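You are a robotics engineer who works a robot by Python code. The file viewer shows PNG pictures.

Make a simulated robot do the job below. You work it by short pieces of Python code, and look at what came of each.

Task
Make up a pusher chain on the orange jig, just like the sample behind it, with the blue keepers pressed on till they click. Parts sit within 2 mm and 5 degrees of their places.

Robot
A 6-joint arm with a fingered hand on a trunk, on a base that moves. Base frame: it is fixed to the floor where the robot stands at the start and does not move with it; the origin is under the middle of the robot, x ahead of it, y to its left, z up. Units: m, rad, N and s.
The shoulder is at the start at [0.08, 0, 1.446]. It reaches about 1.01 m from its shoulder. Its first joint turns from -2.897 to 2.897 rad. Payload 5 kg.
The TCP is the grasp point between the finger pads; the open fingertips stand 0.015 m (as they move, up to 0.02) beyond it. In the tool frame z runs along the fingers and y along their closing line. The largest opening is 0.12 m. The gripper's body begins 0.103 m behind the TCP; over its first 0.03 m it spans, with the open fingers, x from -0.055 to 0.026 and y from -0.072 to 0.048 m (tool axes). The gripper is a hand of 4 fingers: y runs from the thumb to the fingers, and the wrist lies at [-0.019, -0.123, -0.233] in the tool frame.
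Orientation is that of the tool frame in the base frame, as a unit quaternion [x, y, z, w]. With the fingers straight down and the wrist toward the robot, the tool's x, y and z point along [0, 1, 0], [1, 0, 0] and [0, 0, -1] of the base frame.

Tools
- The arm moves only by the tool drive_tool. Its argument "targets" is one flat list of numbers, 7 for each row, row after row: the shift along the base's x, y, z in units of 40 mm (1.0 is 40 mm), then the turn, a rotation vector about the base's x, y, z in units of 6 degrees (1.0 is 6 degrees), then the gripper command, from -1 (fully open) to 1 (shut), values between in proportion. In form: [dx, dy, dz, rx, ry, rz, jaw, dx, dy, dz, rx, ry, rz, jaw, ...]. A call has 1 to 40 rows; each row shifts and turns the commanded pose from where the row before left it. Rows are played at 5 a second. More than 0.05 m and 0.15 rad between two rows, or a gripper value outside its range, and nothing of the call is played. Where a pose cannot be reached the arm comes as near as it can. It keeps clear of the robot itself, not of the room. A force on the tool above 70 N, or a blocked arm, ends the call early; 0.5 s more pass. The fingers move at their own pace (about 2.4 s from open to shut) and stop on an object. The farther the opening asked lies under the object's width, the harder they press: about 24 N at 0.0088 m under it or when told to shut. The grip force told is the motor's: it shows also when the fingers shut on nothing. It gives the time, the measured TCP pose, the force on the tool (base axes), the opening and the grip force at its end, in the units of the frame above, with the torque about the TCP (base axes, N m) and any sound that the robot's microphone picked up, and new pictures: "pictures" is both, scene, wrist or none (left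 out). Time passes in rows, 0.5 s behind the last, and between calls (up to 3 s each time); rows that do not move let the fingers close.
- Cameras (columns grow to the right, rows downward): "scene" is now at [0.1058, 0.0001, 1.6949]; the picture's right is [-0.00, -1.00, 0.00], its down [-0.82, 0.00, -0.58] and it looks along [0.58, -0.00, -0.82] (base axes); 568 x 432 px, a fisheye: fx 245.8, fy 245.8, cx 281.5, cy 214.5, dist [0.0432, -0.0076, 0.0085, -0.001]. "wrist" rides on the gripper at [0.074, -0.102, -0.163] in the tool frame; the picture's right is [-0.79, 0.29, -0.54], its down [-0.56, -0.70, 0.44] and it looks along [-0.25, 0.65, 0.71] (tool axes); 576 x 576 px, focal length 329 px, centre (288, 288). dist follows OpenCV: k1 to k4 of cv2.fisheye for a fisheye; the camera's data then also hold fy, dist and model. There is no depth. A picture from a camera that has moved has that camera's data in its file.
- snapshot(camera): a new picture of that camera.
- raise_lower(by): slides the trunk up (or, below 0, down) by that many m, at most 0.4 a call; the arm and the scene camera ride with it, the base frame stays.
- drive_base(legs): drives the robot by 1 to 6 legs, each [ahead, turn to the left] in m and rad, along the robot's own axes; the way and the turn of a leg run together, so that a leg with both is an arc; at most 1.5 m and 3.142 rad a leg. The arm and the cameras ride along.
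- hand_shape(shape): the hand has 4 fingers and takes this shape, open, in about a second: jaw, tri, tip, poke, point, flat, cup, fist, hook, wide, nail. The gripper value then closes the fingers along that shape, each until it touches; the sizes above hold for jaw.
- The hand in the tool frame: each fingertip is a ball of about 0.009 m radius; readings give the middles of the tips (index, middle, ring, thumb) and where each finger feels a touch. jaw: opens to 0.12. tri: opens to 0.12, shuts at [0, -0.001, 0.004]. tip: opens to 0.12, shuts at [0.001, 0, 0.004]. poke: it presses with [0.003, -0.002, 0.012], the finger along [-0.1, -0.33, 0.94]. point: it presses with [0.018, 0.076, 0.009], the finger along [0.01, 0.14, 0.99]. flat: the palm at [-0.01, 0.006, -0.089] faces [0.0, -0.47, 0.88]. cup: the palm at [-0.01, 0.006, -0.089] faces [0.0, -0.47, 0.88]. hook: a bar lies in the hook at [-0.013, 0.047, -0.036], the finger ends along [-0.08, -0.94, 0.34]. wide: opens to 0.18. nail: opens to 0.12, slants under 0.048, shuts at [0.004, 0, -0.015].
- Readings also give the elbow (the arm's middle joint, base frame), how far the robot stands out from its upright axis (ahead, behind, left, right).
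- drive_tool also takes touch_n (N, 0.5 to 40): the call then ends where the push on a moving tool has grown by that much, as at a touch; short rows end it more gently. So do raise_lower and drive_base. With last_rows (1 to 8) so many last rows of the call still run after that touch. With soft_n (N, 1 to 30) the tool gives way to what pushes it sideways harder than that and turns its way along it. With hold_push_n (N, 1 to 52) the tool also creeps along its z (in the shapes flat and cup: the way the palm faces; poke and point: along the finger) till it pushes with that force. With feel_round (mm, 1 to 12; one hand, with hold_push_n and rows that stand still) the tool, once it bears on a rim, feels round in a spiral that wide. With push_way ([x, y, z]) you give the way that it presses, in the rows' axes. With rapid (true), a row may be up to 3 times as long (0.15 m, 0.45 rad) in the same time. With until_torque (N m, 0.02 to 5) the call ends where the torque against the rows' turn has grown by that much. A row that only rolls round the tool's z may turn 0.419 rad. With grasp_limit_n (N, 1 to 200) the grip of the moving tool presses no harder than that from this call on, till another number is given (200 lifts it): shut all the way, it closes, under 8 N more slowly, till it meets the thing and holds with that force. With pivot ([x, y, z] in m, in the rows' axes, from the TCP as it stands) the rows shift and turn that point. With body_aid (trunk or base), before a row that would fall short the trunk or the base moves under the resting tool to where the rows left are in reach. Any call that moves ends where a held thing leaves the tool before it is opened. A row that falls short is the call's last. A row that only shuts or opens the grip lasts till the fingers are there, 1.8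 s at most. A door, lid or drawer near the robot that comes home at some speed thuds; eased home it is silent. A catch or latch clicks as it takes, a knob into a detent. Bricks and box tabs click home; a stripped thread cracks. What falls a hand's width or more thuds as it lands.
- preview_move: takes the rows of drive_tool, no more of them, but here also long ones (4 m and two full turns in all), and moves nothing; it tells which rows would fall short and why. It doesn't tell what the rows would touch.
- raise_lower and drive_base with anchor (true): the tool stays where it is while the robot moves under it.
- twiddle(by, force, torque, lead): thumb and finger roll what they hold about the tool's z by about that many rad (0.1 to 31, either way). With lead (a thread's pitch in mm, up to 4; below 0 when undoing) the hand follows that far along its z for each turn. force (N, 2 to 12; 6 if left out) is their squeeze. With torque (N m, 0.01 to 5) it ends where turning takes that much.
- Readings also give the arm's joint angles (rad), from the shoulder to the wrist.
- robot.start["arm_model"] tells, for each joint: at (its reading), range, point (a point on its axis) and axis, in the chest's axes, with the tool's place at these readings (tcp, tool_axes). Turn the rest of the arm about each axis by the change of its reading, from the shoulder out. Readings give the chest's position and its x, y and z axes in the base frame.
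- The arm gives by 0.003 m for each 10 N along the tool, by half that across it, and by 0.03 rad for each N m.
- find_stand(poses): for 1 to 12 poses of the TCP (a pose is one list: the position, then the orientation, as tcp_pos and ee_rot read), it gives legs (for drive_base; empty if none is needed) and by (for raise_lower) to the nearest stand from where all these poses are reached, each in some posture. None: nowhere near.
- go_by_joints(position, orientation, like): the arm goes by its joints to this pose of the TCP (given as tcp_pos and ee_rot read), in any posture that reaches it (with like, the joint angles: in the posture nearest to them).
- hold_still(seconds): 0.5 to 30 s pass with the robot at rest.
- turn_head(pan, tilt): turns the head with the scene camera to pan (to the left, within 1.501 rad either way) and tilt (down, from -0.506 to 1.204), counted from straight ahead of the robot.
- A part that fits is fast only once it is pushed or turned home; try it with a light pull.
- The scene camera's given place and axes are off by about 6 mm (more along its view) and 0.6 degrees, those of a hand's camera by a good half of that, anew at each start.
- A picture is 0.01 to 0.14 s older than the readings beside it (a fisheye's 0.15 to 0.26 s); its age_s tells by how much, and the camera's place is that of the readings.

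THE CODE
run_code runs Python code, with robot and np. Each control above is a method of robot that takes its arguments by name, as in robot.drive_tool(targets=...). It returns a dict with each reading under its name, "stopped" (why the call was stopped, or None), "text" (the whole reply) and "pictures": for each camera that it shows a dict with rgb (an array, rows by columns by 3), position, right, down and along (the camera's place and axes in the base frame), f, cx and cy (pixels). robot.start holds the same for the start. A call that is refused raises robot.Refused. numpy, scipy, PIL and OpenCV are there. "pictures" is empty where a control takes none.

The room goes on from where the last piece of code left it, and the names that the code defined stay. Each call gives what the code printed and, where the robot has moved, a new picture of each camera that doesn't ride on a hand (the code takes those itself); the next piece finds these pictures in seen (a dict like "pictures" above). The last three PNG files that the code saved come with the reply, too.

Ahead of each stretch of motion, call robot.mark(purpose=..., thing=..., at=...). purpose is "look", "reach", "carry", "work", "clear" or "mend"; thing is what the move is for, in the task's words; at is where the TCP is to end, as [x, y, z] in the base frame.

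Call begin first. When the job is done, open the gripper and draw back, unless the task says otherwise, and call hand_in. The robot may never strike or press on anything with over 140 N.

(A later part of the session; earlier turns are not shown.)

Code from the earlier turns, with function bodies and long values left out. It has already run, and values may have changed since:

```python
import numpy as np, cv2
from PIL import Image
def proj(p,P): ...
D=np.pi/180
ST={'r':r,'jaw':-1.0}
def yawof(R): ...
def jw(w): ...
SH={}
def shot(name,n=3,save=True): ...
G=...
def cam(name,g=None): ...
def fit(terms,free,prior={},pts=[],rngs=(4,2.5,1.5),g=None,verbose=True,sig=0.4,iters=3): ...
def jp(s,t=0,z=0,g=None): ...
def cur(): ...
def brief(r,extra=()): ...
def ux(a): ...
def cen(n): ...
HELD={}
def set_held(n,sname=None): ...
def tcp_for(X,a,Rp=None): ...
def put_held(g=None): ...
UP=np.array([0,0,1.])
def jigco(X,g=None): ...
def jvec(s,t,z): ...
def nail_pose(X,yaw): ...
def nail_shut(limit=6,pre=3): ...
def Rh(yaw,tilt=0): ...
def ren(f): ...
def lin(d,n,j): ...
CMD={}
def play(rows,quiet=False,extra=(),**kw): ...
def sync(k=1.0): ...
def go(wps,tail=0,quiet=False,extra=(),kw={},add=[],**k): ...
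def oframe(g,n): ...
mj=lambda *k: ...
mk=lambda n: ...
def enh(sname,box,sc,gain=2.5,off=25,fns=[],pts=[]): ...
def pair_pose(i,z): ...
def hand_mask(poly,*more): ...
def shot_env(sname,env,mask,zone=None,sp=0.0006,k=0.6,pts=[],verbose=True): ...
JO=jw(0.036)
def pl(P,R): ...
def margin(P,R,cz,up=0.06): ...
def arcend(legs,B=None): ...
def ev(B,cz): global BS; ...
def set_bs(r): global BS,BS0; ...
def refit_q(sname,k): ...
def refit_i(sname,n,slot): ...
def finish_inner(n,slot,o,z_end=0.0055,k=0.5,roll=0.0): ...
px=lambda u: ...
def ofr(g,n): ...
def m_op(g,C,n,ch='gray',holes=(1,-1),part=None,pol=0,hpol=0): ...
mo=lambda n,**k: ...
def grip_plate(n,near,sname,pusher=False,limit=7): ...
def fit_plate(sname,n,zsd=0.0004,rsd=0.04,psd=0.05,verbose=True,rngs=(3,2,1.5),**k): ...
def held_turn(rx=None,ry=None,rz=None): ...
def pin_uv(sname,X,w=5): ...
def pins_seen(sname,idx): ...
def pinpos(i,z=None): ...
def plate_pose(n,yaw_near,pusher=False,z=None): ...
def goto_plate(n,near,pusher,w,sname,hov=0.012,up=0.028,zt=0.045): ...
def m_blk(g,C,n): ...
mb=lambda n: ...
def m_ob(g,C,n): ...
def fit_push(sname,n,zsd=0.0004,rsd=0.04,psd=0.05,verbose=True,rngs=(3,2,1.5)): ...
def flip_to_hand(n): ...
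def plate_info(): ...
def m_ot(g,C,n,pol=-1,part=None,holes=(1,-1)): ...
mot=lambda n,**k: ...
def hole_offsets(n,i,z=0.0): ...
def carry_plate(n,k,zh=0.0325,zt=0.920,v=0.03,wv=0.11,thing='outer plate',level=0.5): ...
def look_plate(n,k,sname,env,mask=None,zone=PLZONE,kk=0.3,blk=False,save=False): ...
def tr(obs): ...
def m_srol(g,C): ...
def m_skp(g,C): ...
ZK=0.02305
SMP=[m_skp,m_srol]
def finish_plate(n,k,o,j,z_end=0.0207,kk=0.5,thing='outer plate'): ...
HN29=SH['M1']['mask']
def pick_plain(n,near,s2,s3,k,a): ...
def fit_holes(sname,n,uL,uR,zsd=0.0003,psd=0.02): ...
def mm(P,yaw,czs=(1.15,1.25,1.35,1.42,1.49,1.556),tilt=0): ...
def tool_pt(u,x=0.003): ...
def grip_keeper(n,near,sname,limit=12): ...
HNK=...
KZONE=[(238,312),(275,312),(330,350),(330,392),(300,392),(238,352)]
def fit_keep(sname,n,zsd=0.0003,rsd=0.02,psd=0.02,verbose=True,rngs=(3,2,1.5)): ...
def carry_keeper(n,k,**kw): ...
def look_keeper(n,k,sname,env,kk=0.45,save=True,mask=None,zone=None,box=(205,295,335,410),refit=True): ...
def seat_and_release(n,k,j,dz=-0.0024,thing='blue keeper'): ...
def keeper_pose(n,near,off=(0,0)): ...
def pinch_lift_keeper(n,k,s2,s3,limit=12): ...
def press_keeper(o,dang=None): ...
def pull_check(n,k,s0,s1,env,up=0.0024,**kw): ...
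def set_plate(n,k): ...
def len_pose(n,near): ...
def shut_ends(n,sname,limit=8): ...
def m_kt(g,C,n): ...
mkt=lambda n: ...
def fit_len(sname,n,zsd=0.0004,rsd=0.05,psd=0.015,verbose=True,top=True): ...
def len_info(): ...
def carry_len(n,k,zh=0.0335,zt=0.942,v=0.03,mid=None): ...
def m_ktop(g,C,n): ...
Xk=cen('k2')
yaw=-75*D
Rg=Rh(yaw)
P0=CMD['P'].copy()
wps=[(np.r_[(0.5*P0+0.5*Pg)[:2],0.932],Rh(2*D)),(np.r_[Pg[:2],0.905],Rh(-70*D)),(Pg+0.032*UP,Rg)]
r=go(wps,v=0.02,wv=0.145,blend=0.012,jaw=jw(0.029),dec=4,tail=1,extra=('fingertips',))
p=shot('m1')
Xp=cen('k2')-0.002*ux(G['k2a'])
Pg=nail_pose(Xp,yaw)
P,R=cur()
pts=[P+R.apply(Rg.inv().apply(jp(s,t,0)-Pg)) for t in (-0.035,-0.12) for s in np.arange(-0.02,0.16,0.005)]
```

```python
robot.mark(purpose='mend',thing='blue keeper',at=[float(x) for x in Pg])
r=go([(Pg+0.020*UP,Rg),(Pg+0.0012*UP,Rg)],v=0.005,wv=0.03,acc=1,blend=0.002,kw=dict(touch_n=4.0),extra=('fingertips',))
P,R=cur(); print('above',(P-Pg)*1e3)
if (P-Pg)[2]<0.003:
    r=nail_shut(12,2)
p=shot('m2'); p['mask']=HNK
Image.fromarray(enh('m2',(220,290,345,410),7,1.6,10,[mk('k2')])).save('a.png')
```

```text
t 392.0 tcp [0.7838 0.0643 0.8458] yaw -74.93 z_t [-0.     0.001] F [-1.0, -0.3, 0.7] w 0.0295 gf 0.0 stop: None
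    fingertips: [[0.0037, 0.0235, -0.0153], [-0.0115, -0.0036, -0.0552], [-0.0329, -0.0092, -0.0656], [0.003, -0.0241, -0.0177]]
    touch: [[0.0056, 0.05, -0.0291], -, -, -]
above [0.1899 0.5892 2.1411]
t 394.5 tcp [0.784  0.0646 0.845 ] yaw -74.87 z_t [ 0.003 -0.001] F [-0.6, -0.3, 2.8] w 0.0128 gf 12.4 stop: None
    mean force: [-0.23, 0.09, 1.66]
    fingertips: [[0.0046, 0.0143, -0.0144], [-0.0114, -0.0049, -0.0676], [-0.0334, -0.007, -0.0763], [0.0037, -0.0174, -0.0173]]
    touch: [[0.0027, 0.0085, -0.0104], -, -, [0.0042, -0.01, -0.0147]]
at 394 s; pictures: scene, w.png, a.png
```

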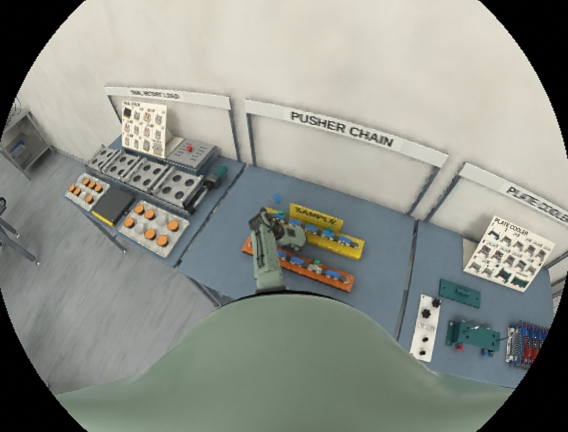

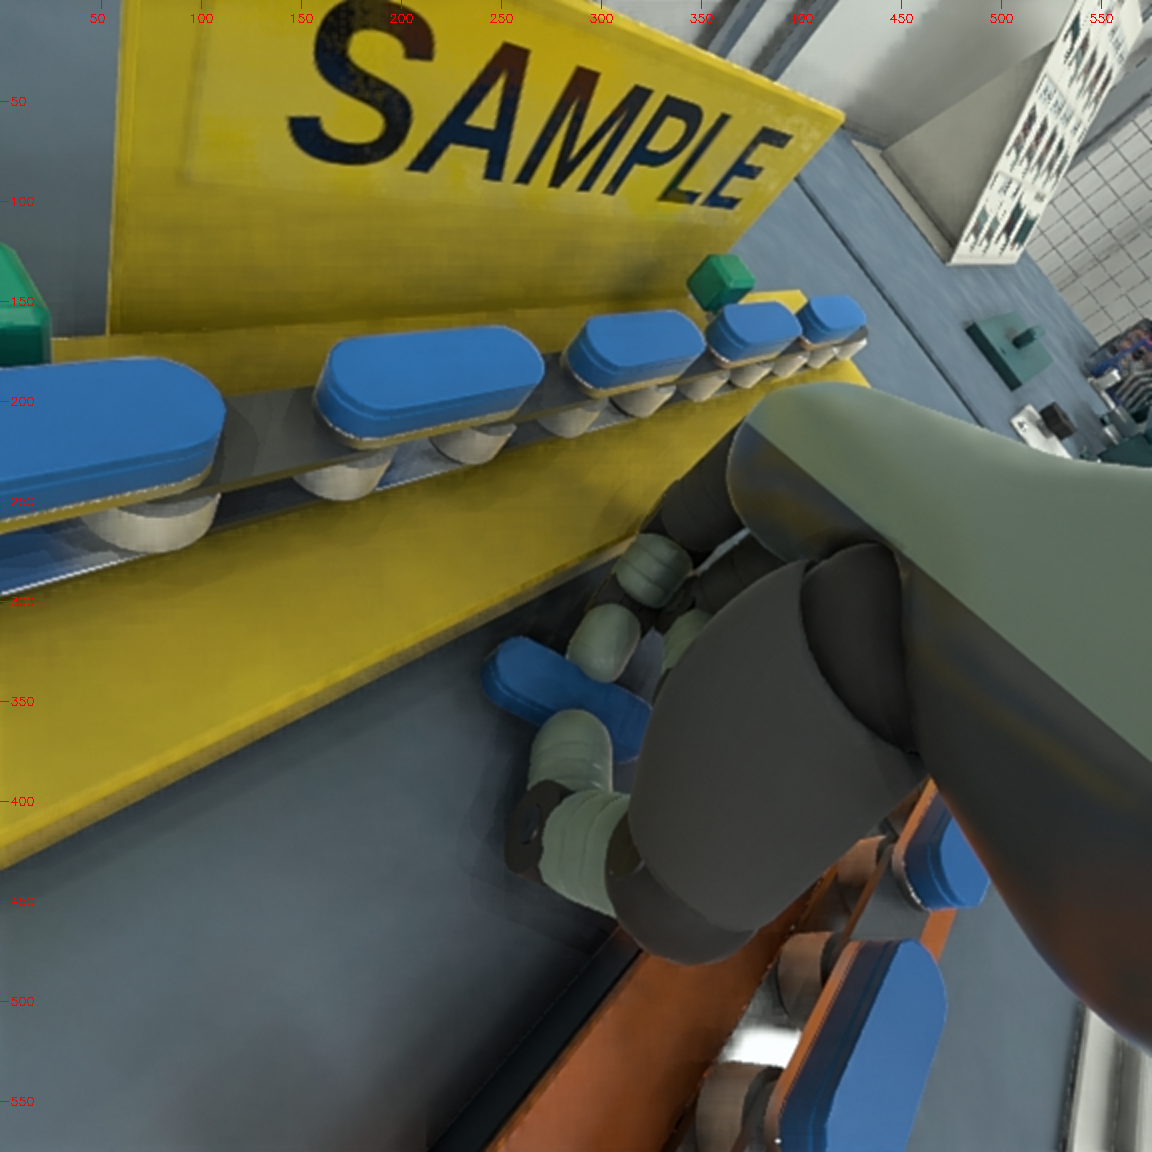

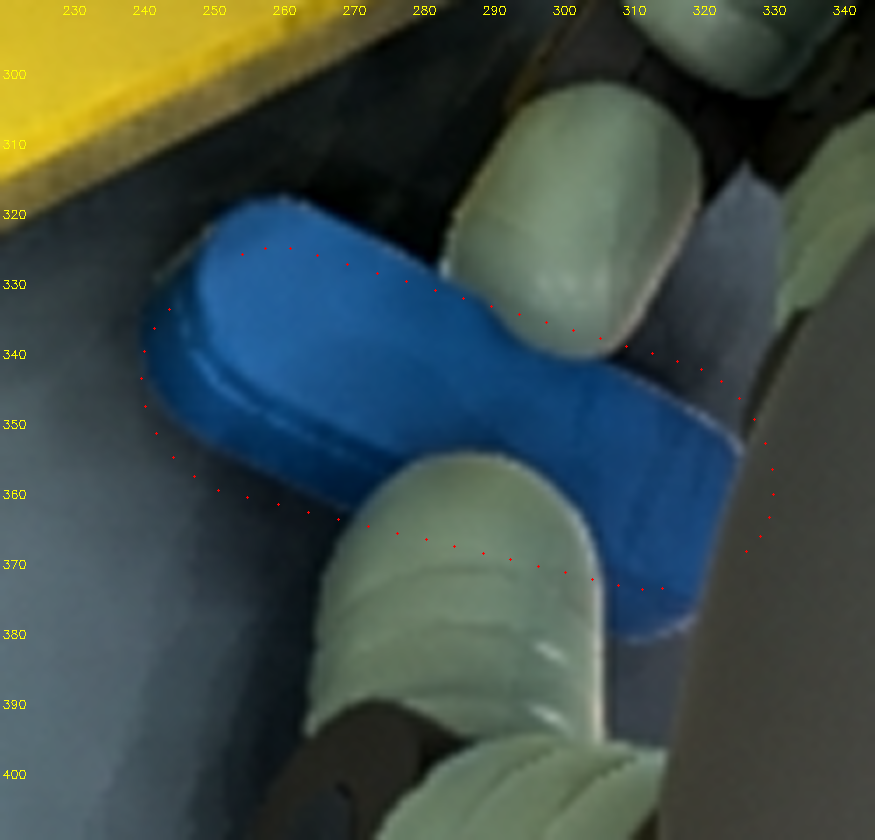

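```python
G['k2a']=yaw+np.pi/2+1*D; fit([('m2',mk('k2'))],['k2x','k2y','k2a'],rngs=(6,3,2)); fit_keep('m2','k2',0.0003,0.01,0.01)
Xs=jp(-0.012,0,ZK+G['HK'])
robot.mark(purpose='mend',thing='blue keeper',at=[float(x) for x in Xs-0.0063*UP])
r=go([(CMD['P']+0.036*UP,None)],v=0.009,acc=2,extra=('fingertips',))
p=shot('m3',save=False); p['mask']=HNK; put_held(); fit_keep('m3','k2',0.0003,0.03,0.04)
Image.fromarray(enh('m3',(220,290,345,410),7,1.6,10,[mk('k2')])).save('a.png')
```

```text
m2 n27 0.49
k2x 788.58+-0.22, k2y 67.24+-0.15, k2a 21.20+-0.47 deg
m2 n27 0.48
k2x 788.59+-0.24, k2y 67.30+-0.26, k2z 850.31+-0.29, k2a 21.15+-0.57 deg, k2r -0.01+-0.57 deg, k2p 0.08+-0.54 deg
held: t [ 5.1 -1.4 -5.3] turn [ 0.1 -0.2 -6. ] 
t 395.8 tcp [0.7848 0.0632 0.8777] yaw -74.92 z_t [0.001 0.001] F [-0.1, -0.7, 1.2] w 0.0119 gf 11.6 stop: None
    fingertips: [[0.0046, 0.0143, -0.0144], [-0.0113, -0.0032, -0.0691], [-0.0338, -0.0053, -0.0784], [0.0037, -0.0174, -0.0173]]
    touch: [[0.0019, 0.0068, -0.0129], -, -, [0.0047, -0.0098, -0.0141]]
m3 n27 0.27
k2x 789.67+-0.29, k2y 66.13+-0.29, k2z 883.02+-0.29, k2a 21.87+-0.84 deg, k2r 0.04+-1.68 deg, k2p -0.97+-1.28 deg
held: t [ 5.4 -1.6 -5.4] turn [ 0.1  0.9 -6.8]
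at 396 s; pictures: scene, a.png
```

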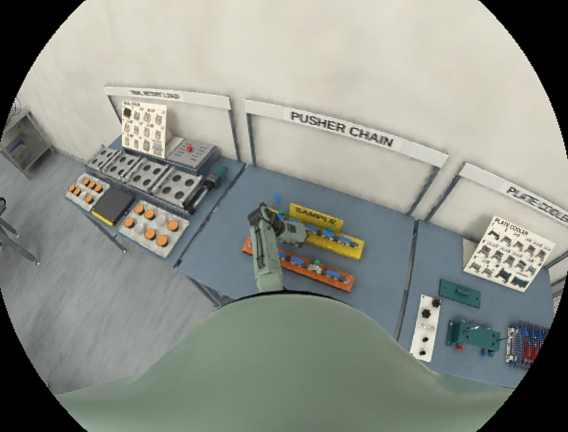

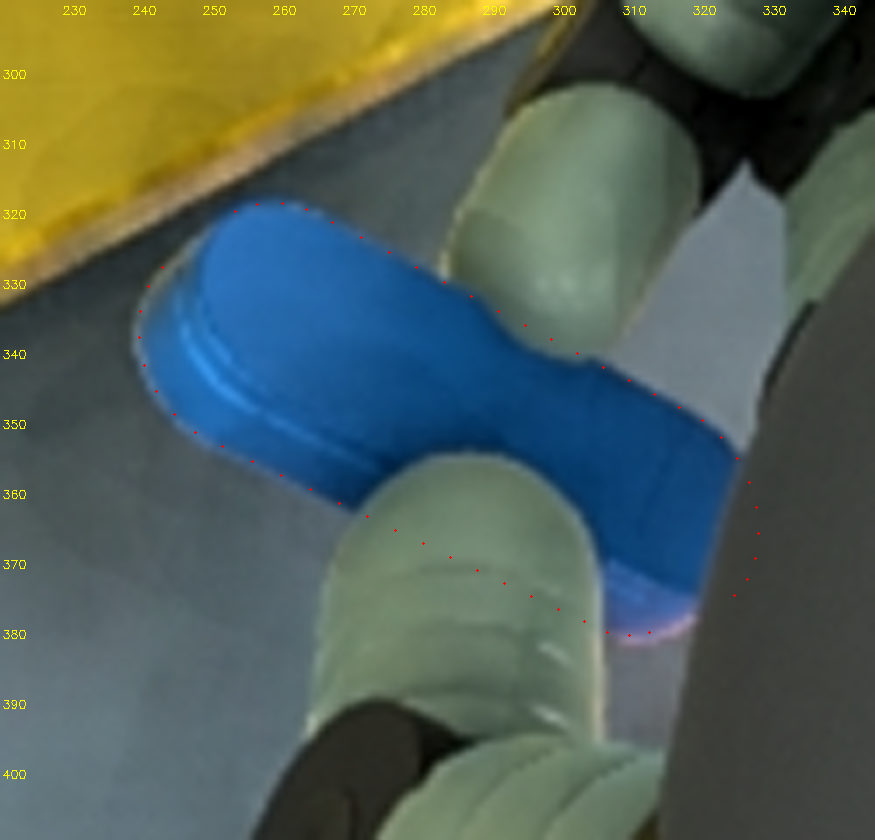

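```python
Pt,Rt=tcp_for(Xs+0.005*UP,G['ja']); Rt=Rh(yawof(Rt)); Pt=Xs+0.005*UP-Rt.apply(HELD['t']); print(yawof(Rt)/D,Pt)
P0=CMD['P'].copy(); zt=0.915
wps=[(np.r_[(P0+0.12*(Pt-P0))[:2],zt-0.006],Rh(-68*D)),(np.r_[(P0+0.5*(Pt-P0))[:2],zt],Rh(-45*D)),(np.r_[(P0+0.92*(Pt-P0))[:2],zt-0.002],Rt),(Pt,Rt)]
r=go(wps,v=0.02,wv=0.11,blend=0.01,dec=4,tail=2,extra=('fingertips',))
p=shot('m4'); p['mask']=HNK
shot_env('m4',[mj(),mk('k3'),mk('k5'),mb('o4')]+SMP,HNK,KZONE,k=0.45); put_held()
print(jigco(cen('k2'))*1e3,G['k2a']/D)
Image.fromarray(enh('m4',(200,280,345,420),6,1.6,10,[mk('k2'),mk('k4')])).save('a.png')
```

```text
-21.730232192301486 [0.6859 0.0199 0.9045]
t 398.9 tcp [0.6873 0.0194 0.9023] yaw -22.00 z_t [-0.003 -0.007] F [-0.8, -0.4, 0.1] w 0.0119 gf 12.0 stop: None
    mean force: [-0.17, -0.03, 0.03]
    fingertips: [[0.0046, 0.0143, -0.0144], [-0.0113, -0.0032, -0.0691], [-0.0338, -0.0053, -0.0784], [0.0037, -0.0174, -0.0173]]
    touch: [[0.002, 0.0064, -0.0117], -, -, [0.004, -0.01, -0.014]]
m4 n61 0.23 | m4 n52 0.63 | m4 n28 0.30 | m4 n0 -1.00 | m4 n103 0.47 | m4 n80 0.23
m4_0 -0.82+-0.13, m4_1 -0.54+-0.20, m4_2 -0.68+-0.22, m4_3 0.32+-0.72, m4_4 -1.04+-0.71, m4_5 -0.32+-0.47
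   seen - commanded (mm, mrad) [ 0.7 -1.  -2.9] [-7.   1.6 -4.9]
[-12.771   -0.9346  34.1939] 74.77375713705749
at 399 s; pictures: scene, w.png, a.png
```

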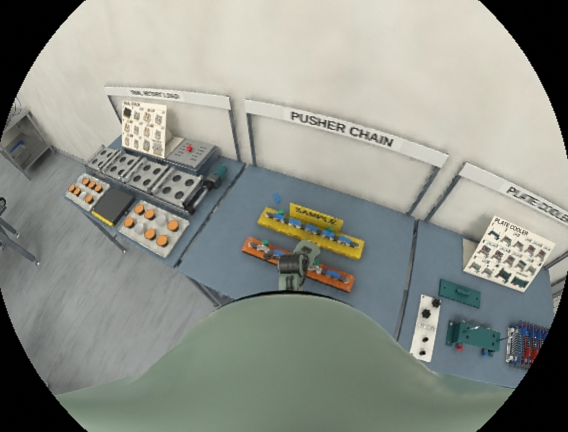

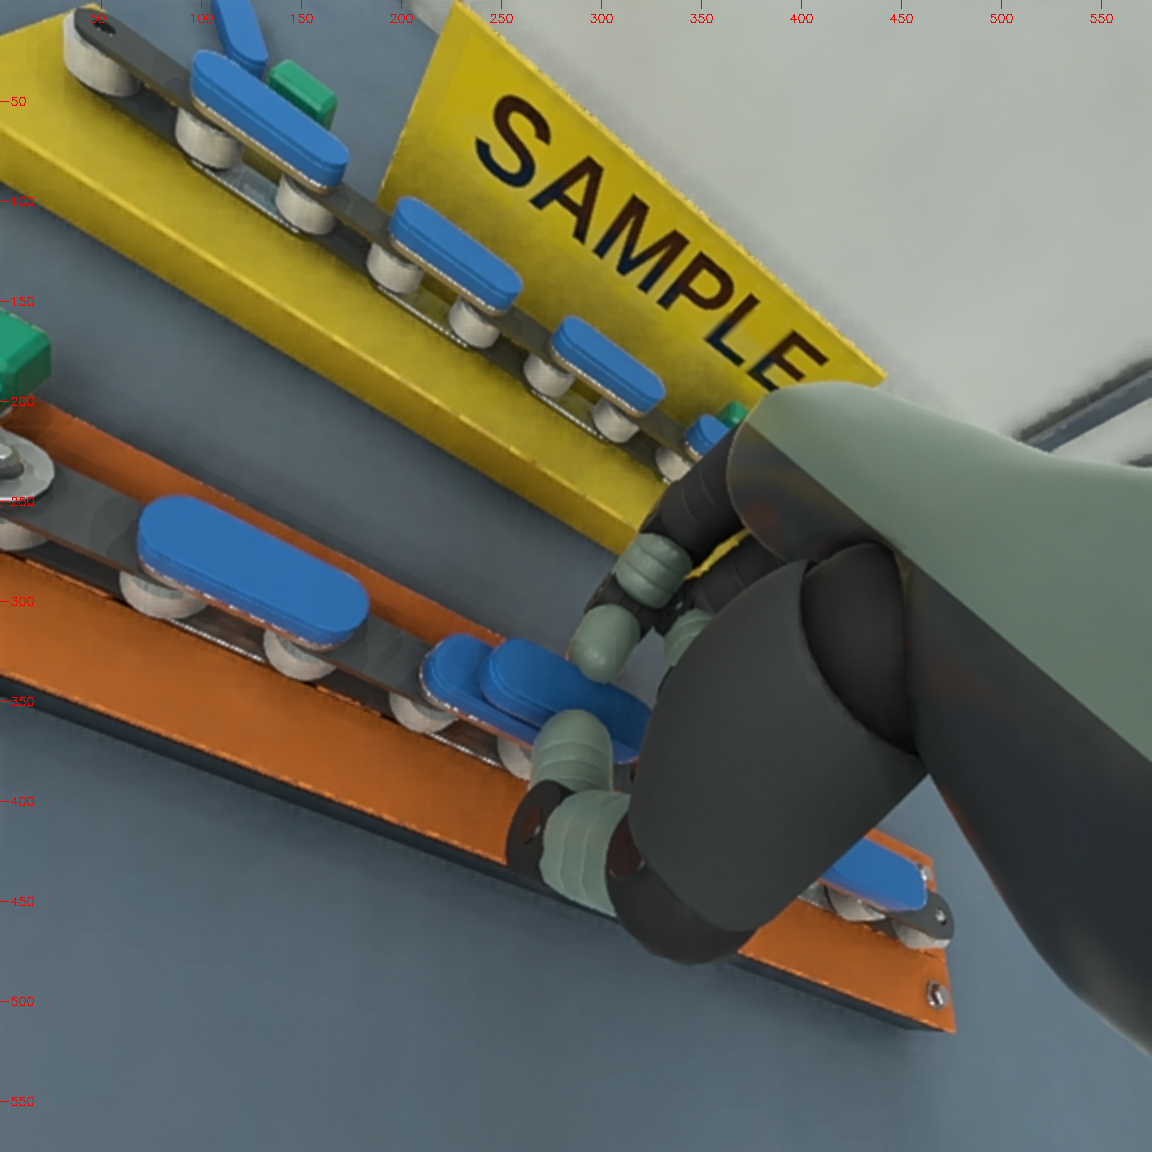

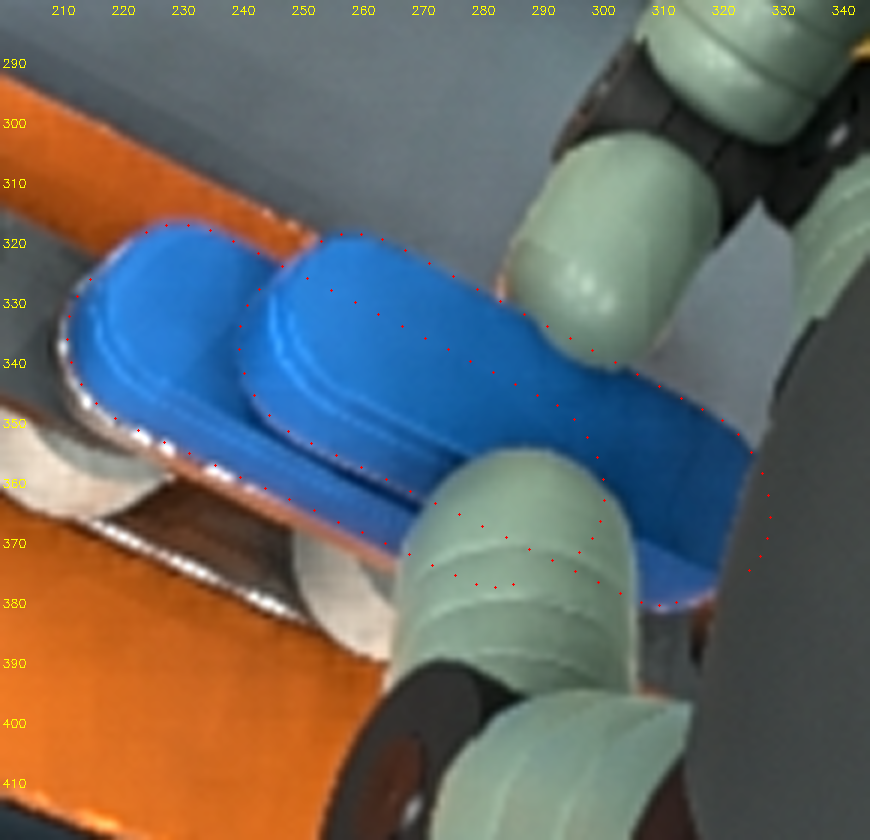

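```python
P,R=cur(); O,Rk=oframe(G,'k2')
for nm,X in (('index',[0.0046,0.0143,-0.0144]),('thumb',[0.0037,-0.0174,-0.0173]),('idx touch',[0.002,0.0066,-0.012]),('th touch',[0.0043,-0.01,-0.014]),('idx joint',[0.0056,0.05,-0.0291])):
    W=P+R.apply(X); print(nm,((W-O)@Rk*1e3).round(1),proj(cam('m4'),W).round(1))
def ring(Xt,rad,sname):
    P,R=cur(); W=P+R.apply(Xt); C=cam(sname)[0] if isinstance(cam(sname),tuple) else SH[sname]['position']
    d=(W-SH[sname]['position']); d/=np.linalg.norm(d); e1=np.cross(d,UP); e1/=np.linalg.norm(e1); e2=np.cross(d,e1)
    return [W+rad*(np.cos(a)*e1+np.sin(a)*e2) for a in np.arange(0,6.28,0.3)]
pts=ring([0.0046,0.0143,-0.0144],0.009,'m4')+ring([0.0037,-0.0174,-0.0173],0.009,'m4')
Image.fromarray(enh('m4',(250,280,345,400),9,1.3,10,[],pts)).save('a.png')
```

```text
index [ -2.6 -15.7   9.1] [298.2 326.5]
thumb [ 0.3 15.9 11.9] [286.7 372.7]
idx touch [-4.3 -7.7  6.7] [295.9 340.6]
th touch [0.  8.5 8.6] [286.4 361.9]
idx joint [ -5.6 -51.2  23.8] [325.3 273. ]
at 399 s; pictures: a.png
```

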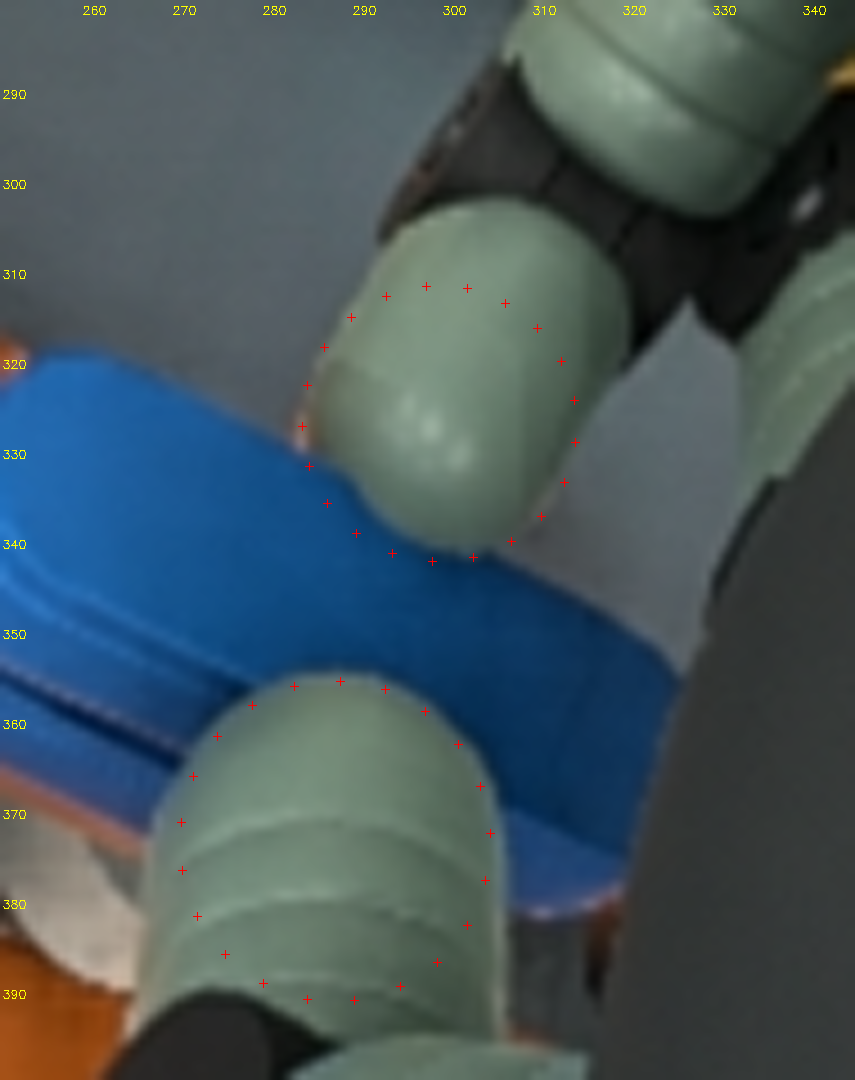

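```python
r=play(lin(jvec(0.0005,0.0009,-0.0026),3,1.0),touch_n=2.0,extra=('fingertips',))
put_held(); print(jigco(cen('k2'))*1e3,G['k2a']/D)
p=shot('m5',save=False); p['mask']=HNK
Image.fromarray(enh('m5',(200,280,345,420),6,1.6,10,[mk('k2'),mk('k4')])).save('a.png')
```

```text
t 400.4 tcp [0.6858 0.0205 0.9002] yaw -22.08 z_t [-0.003 -0.005] F [-0.5, -0.6, 0.7] w 0.0118 gf 11.7 stop: stopped in row 3: the force on the tool changed by as much as was asked; the commanded pose now lies on the row's line, as far along as the tool got
    fingertips: [[0.0046, 0.0143, -0.0144], [-0.0113, -0.0032, -0.0691], [-0.0338, -0.0053, -0.0784], [0.0028, -0.0184, -0.0172]]
    touch: [[0.0022, 0.0068, -0.0119], -, -, [0.0057, -0.01, -0.0161]]
    stopped in row 3: the force on the tool changed by as much as was asked; the commanded pose now lies on the row's line, as far along as the tool got
[-11.4027   0.2043  32.696 ] 74.70789791219042
at 400 s; pictures: scene, a.png
```

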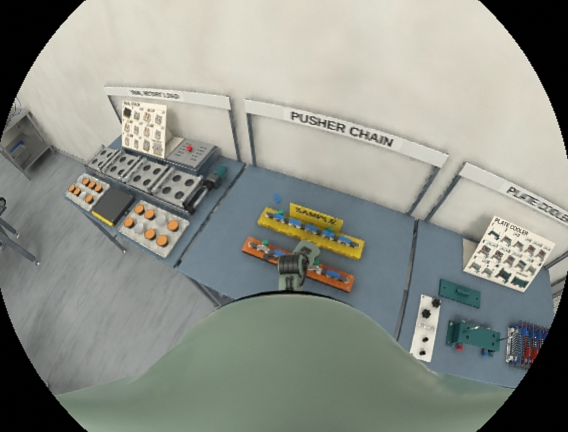

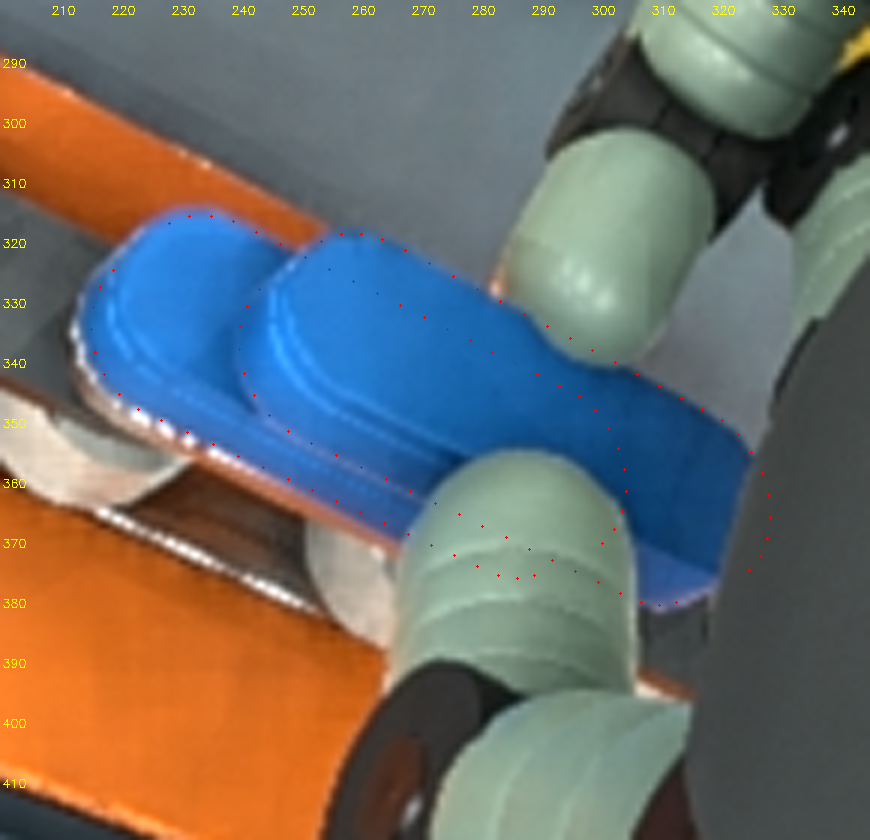

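```python
d=jvec(-0.0174,0,-0.0012)
robot.mark(purpose='reach',thing='blue keeper',at=[float(x) for x in CMD['P']+d])
j=jw(0.025)
rows=[[0]*6+[j]]+[list(d*f/0.04)+[0,0,0,j] for f in (0.2,0.35,0.3,0.15)]
r=play(rows,extra=('fingertips',))
p=shot('m6'); p['mask']=HN29
shot_env('m6',[mj(),mk('k3'),mk('k5')]+SMP,HN29,KZONE,k=0.0)
G.update(k2z=G['jz']+ZK+G['HK'],k2r=0.,k2p=0.)
Image.fromarray(enh('m6',(170,270,345,420),6,1.6,10,[mk('k2'),mk('k4')])).save('a.png')
```

```text
t 402.6 tcp [0.6825 0.0029 0.8994] yaw -21.88 z_t [-0.003 -0.005] F [1.0, -0.7, -0.6] w 0.0251 gf 0.0 stop: None
    fingertips: [[0.0035, 0.0224, -0.0145], [-0.0114, -0.0054, -0.056], [-0.0321, -0.0082, -0.0657], [0.0035, -0.024, -0.0162]]
m6 n57 0.28 | m6 n51 0.71 | m6 n16 0.41 | m6 n107 0.47 | m6 n83 0.18
m6_0 -1.00+-0.12, m6_1 -0.39+-0.21, m6_2 -1.23+-0.21, m6_3 0.01+-0.73, m6_4 -0.47+-0.70, m6_5 -1.92+-0.53
   seen - commanded (mm, mrad) [ 0.  -1.4 -0.8] [ 0.7 -0.5  1.6]
at 403 s; pictures: scene, w.png, a.png
```

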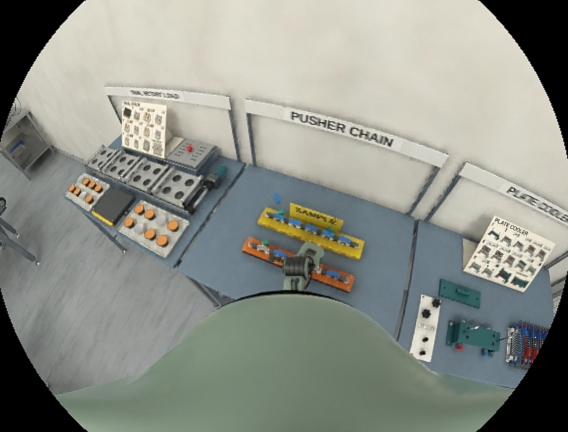

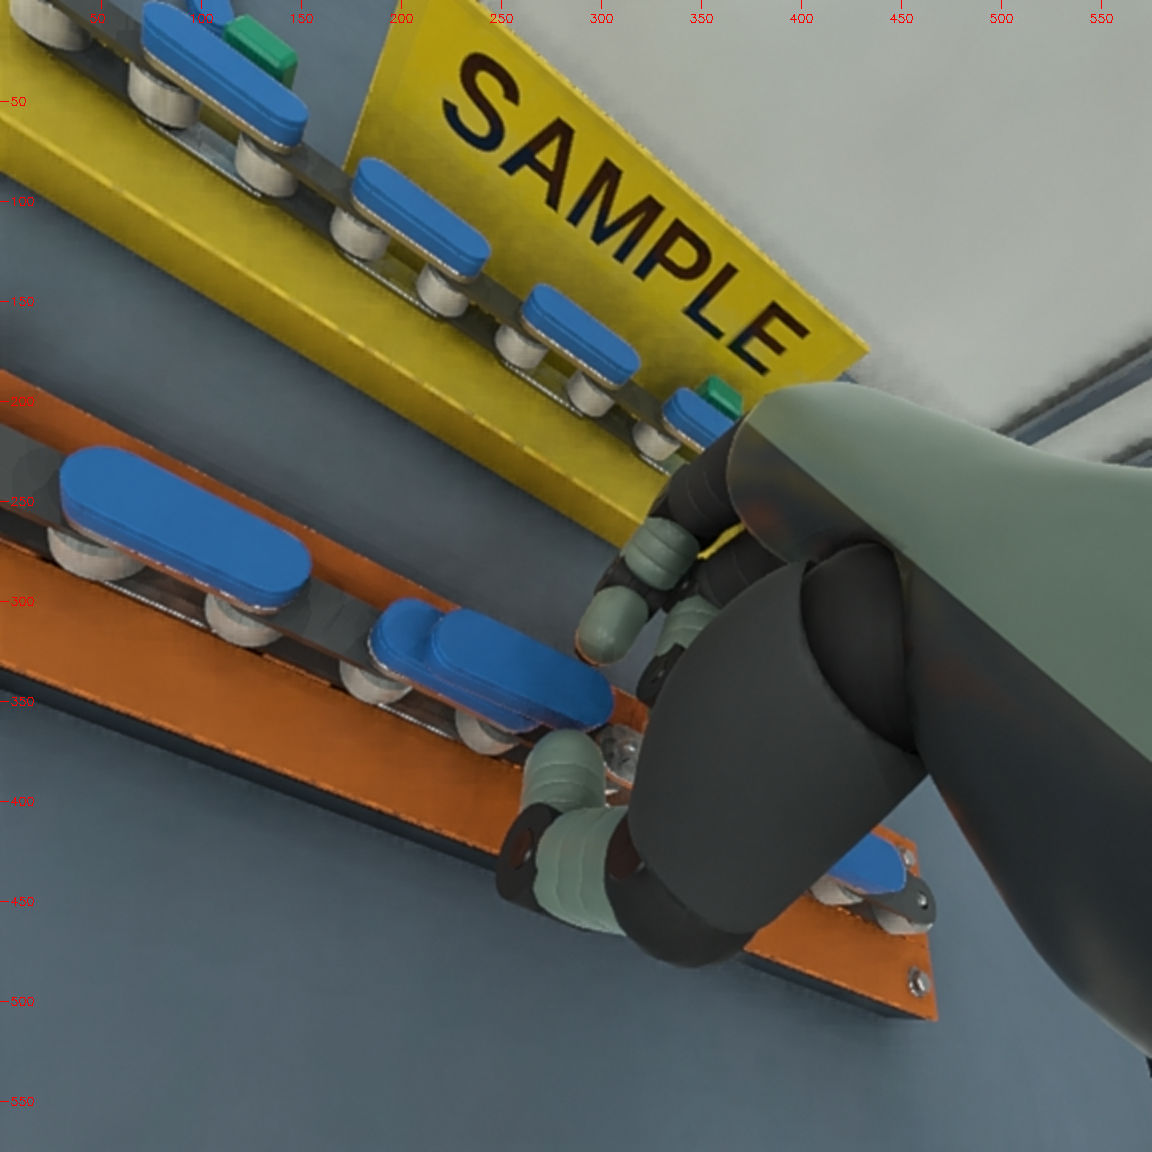

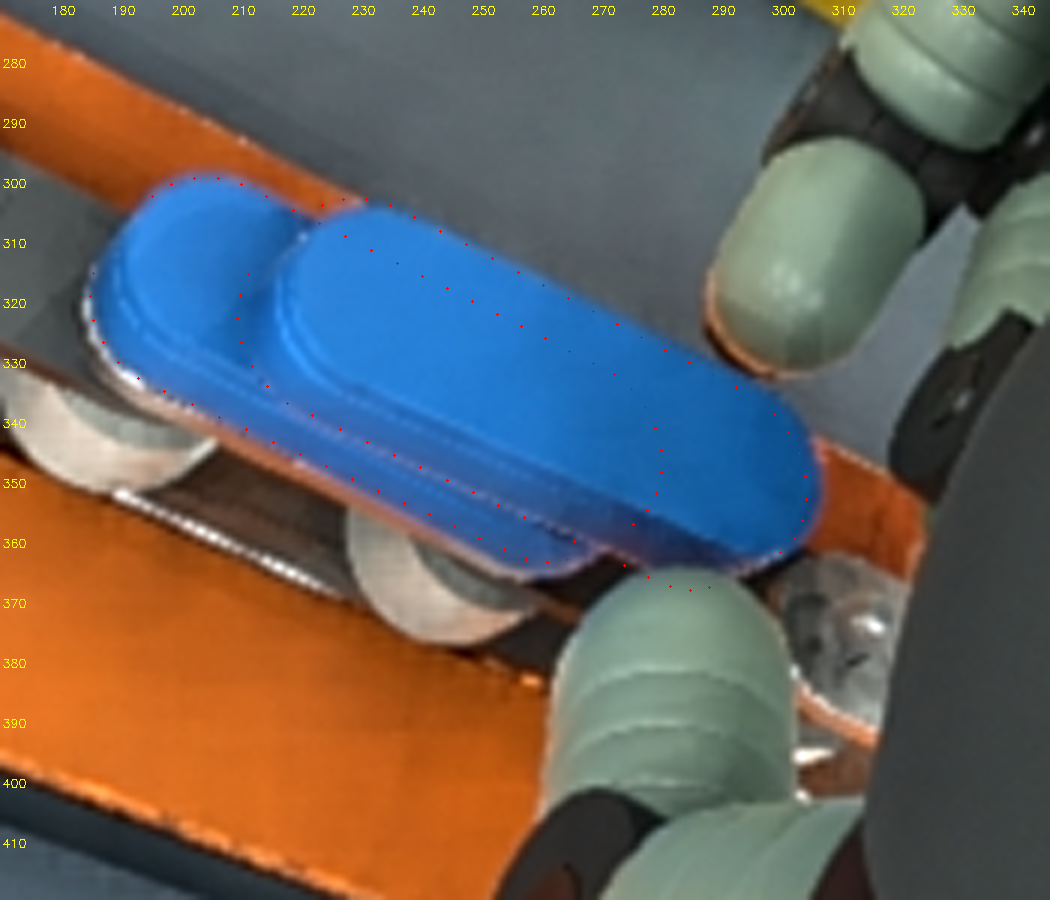

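```python
# fit on the edges that stand against other colours only
def blue_zone(sname,n,poly): 
    m=hand_mask(HN29,poly); SH[sname]['mask']=m
blue_zone('m6','k2',[(170,290),(228,296),(228,312),(222,332),(272,356),(272,375),(170,375)])
fit([('m6',mk('k2'))],['k2x','k2y','k2a'],{'k2a':(G['k2a'],0.02)},rngs=(3,2,1.5))
print(jigco(cen('k2'))*1e3)
IDX=np.array([0.0046,0.0143,-0.0144]); THB=np.array([0.0035,-0.0176,-0.0172])
def tips_in(n):
    P,R=cur(); O,Rk=oframe(G,n)
    o=[((P+R.apply(X)-O)@Rk*1e3).round(1) for X in (IDX,THB)]; print('index',o[0],'thumb',o[1]); return o
tips_in('k2'); set_held('k2'); plate_info()
Image.fromarray(enh('m6',(170,270,345,420),6,1.6,10,[mk('k2')])).save('a.png')
```

```text
m6 n26 0.10
k2x 686.72+-0.13, k2y 24.48+-0.22, k2a 76.42+-0.49 deg
[-12.9836  -0.529   32.106 ]
index [-20.2 -14.8   7.7] thumb [-16.6  16.9  10.5]
held: t [22.5 -3.3 -6.8] turn [-0.1  0.3 -8.4]
at 403 s; pictures: a.png
```

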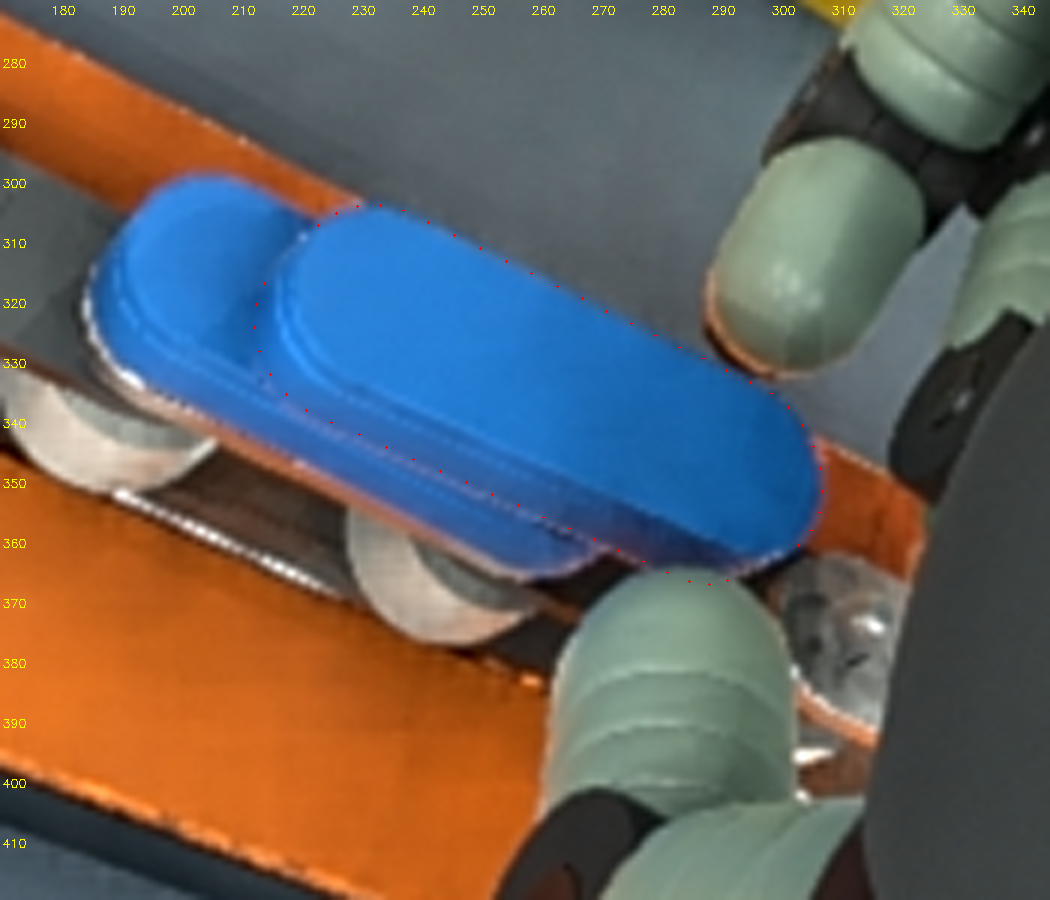

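```python
r=play([[0]*6+[1.0]],grasp_limit_n=12,extra=('fingertips',))
p=shot('m7',save=False)
p['mask']=hand_mask(HNK,[(170,290),(228,296),(228,312),(222,332),(272,356),(272,375),(170,375)])
put_held(); fit([('m7',mk('k2'))],['k2x','k2y','k2a'],{'k2a':(G['k2a'],0.04)},rngs=(4,2,1.5)); tips_in('k2'); set_held('k2'); plate_info()
Image.fromarray(enh('m7',(170,270,345,420),6,1.6,10,[mk('k2')])).save('a.png')
```

```text
t 403.7 tcp [0.6825 0.0029 0.8994] yaw -21.87 z_t [-0.003 -0.005] F [-0.5, -0.1, 0.1] w 0.0139 gf 11.2 stop: None
    mean force: [0.06, 0.22, 0.25]
    fingertips: [[0.0053, 0.0132, -0.0167], [-0.0114, -0.0032, -0.0591], [-0.033, -0.0082, -0.069], [0.0022, -0.0173, -0.0184]]
    touch: [[0.005, 0.0069, -0.0167], -, -, [0.0036, -0.0108, -0.0178]]
m7 n17 0.06
k2x 687.25+-0.17, k2y 24.95+-0.26, k2a 79.62+-0.78 deg
index [-20.8 -14.3   7.7] thumb [-15.5  17.2  10.5]
held: t [22.2 -3.8 -6.8] turn [ -0.1   0.3 -11.5]
at 404 s; pictures: scene, a.png
```

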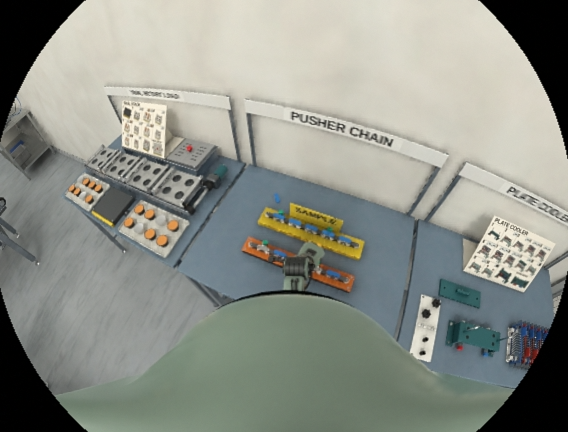

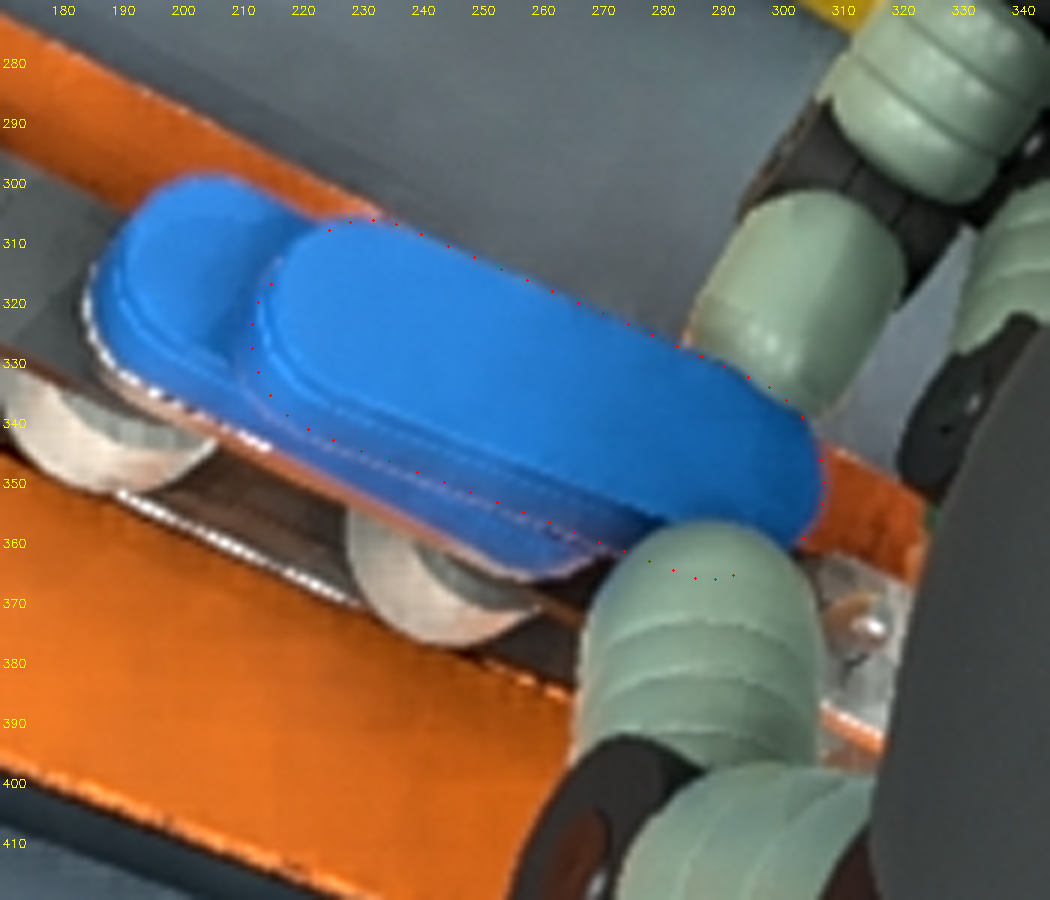

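```python
Xg,ag=pair_pose(7,ZK)
robot.mark(purpose='carry',thing='blue keeper',at=[float(x) for x in Xg-Rh(-26*D).apply(HELD['t'])])
r=go([(CMD['P']+0.007*UP,None)],v=0.003,acc=2,extra=('fingertips',))
p=shot('m8',save=False); p['mask']=HNK
box=(190,285,330,385)
Image.fromarray(np.vstack([enh('m7',box,6,1.6,10),enh('m8',box,6,1.6,10)])).save('a.png')
```

```text
t 404.9 tcp [0.6808 0.0018 0.9055] yaw -22.01 z_t [-0.005 -0.007] F [-0.2, 0.0, 0.4] w 0.0098 gf 11.6 stop: None
    fingertips: [[0.0052, 0.0134, -0.0151], [-0.0106, -0.003, -0.0689], [-0.0333, -0.0054, -0.0768], [0.0031, -0.0173, -0.0166]]
    touch: [[0.005, 0.0071, -0.0157], -, -, [0.0043, -0.0095, -0.0169]]
at 405 s; pictures: scene, a.png
```

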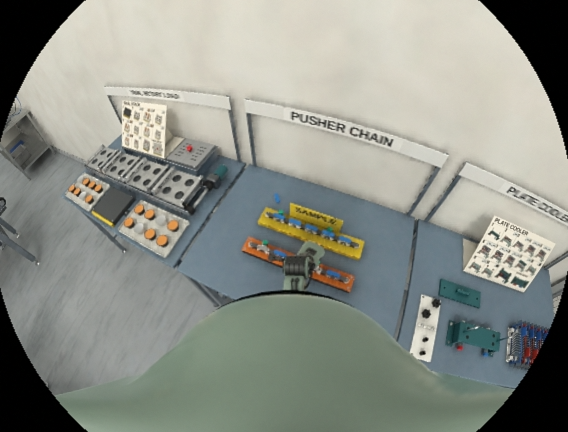

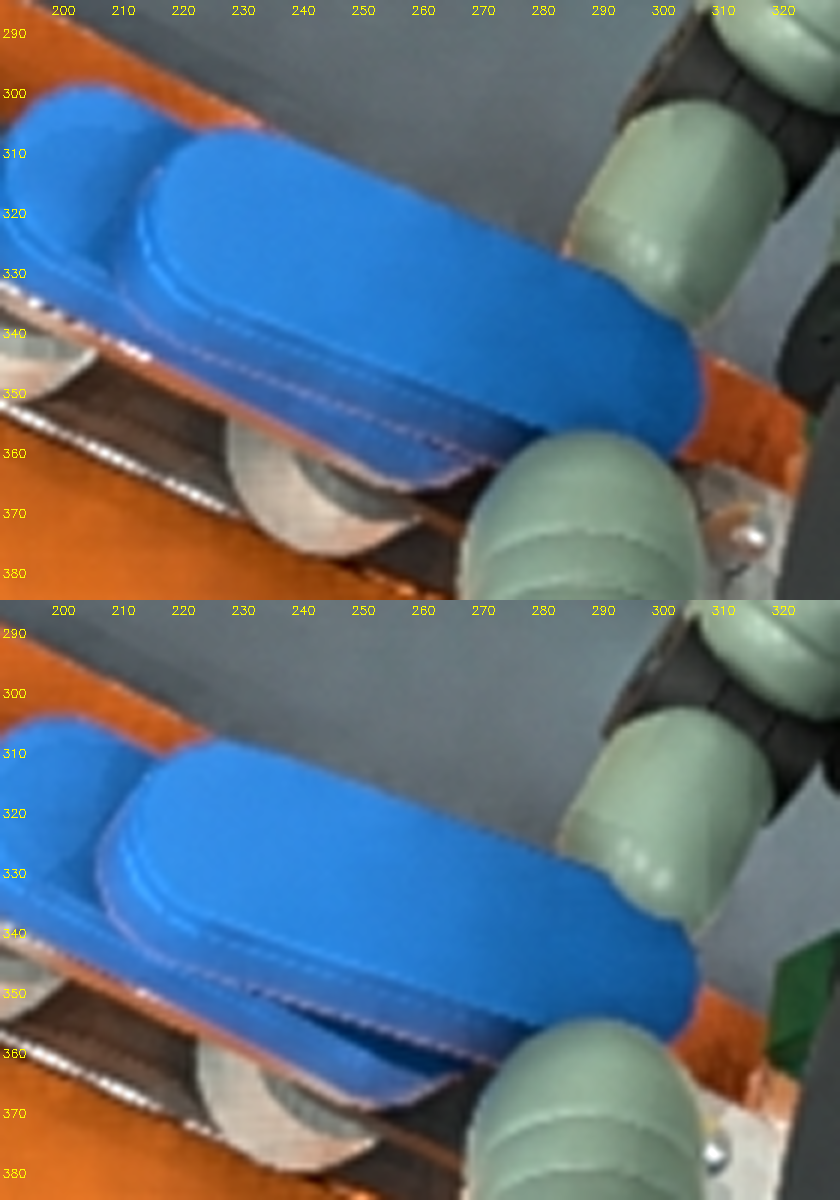

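```python
p=shot('m9',save=False); p['mask']=HNK
print(robot.snapshot(camera='wrist')['text'][:200])
Image.fromarray(np.vstack([enh('m8',box,6,1.6,10),enh('m9',box,6,1.6,10)])).save('a.png')
```

```text
taken
at 405 s; pictures: a.png
```

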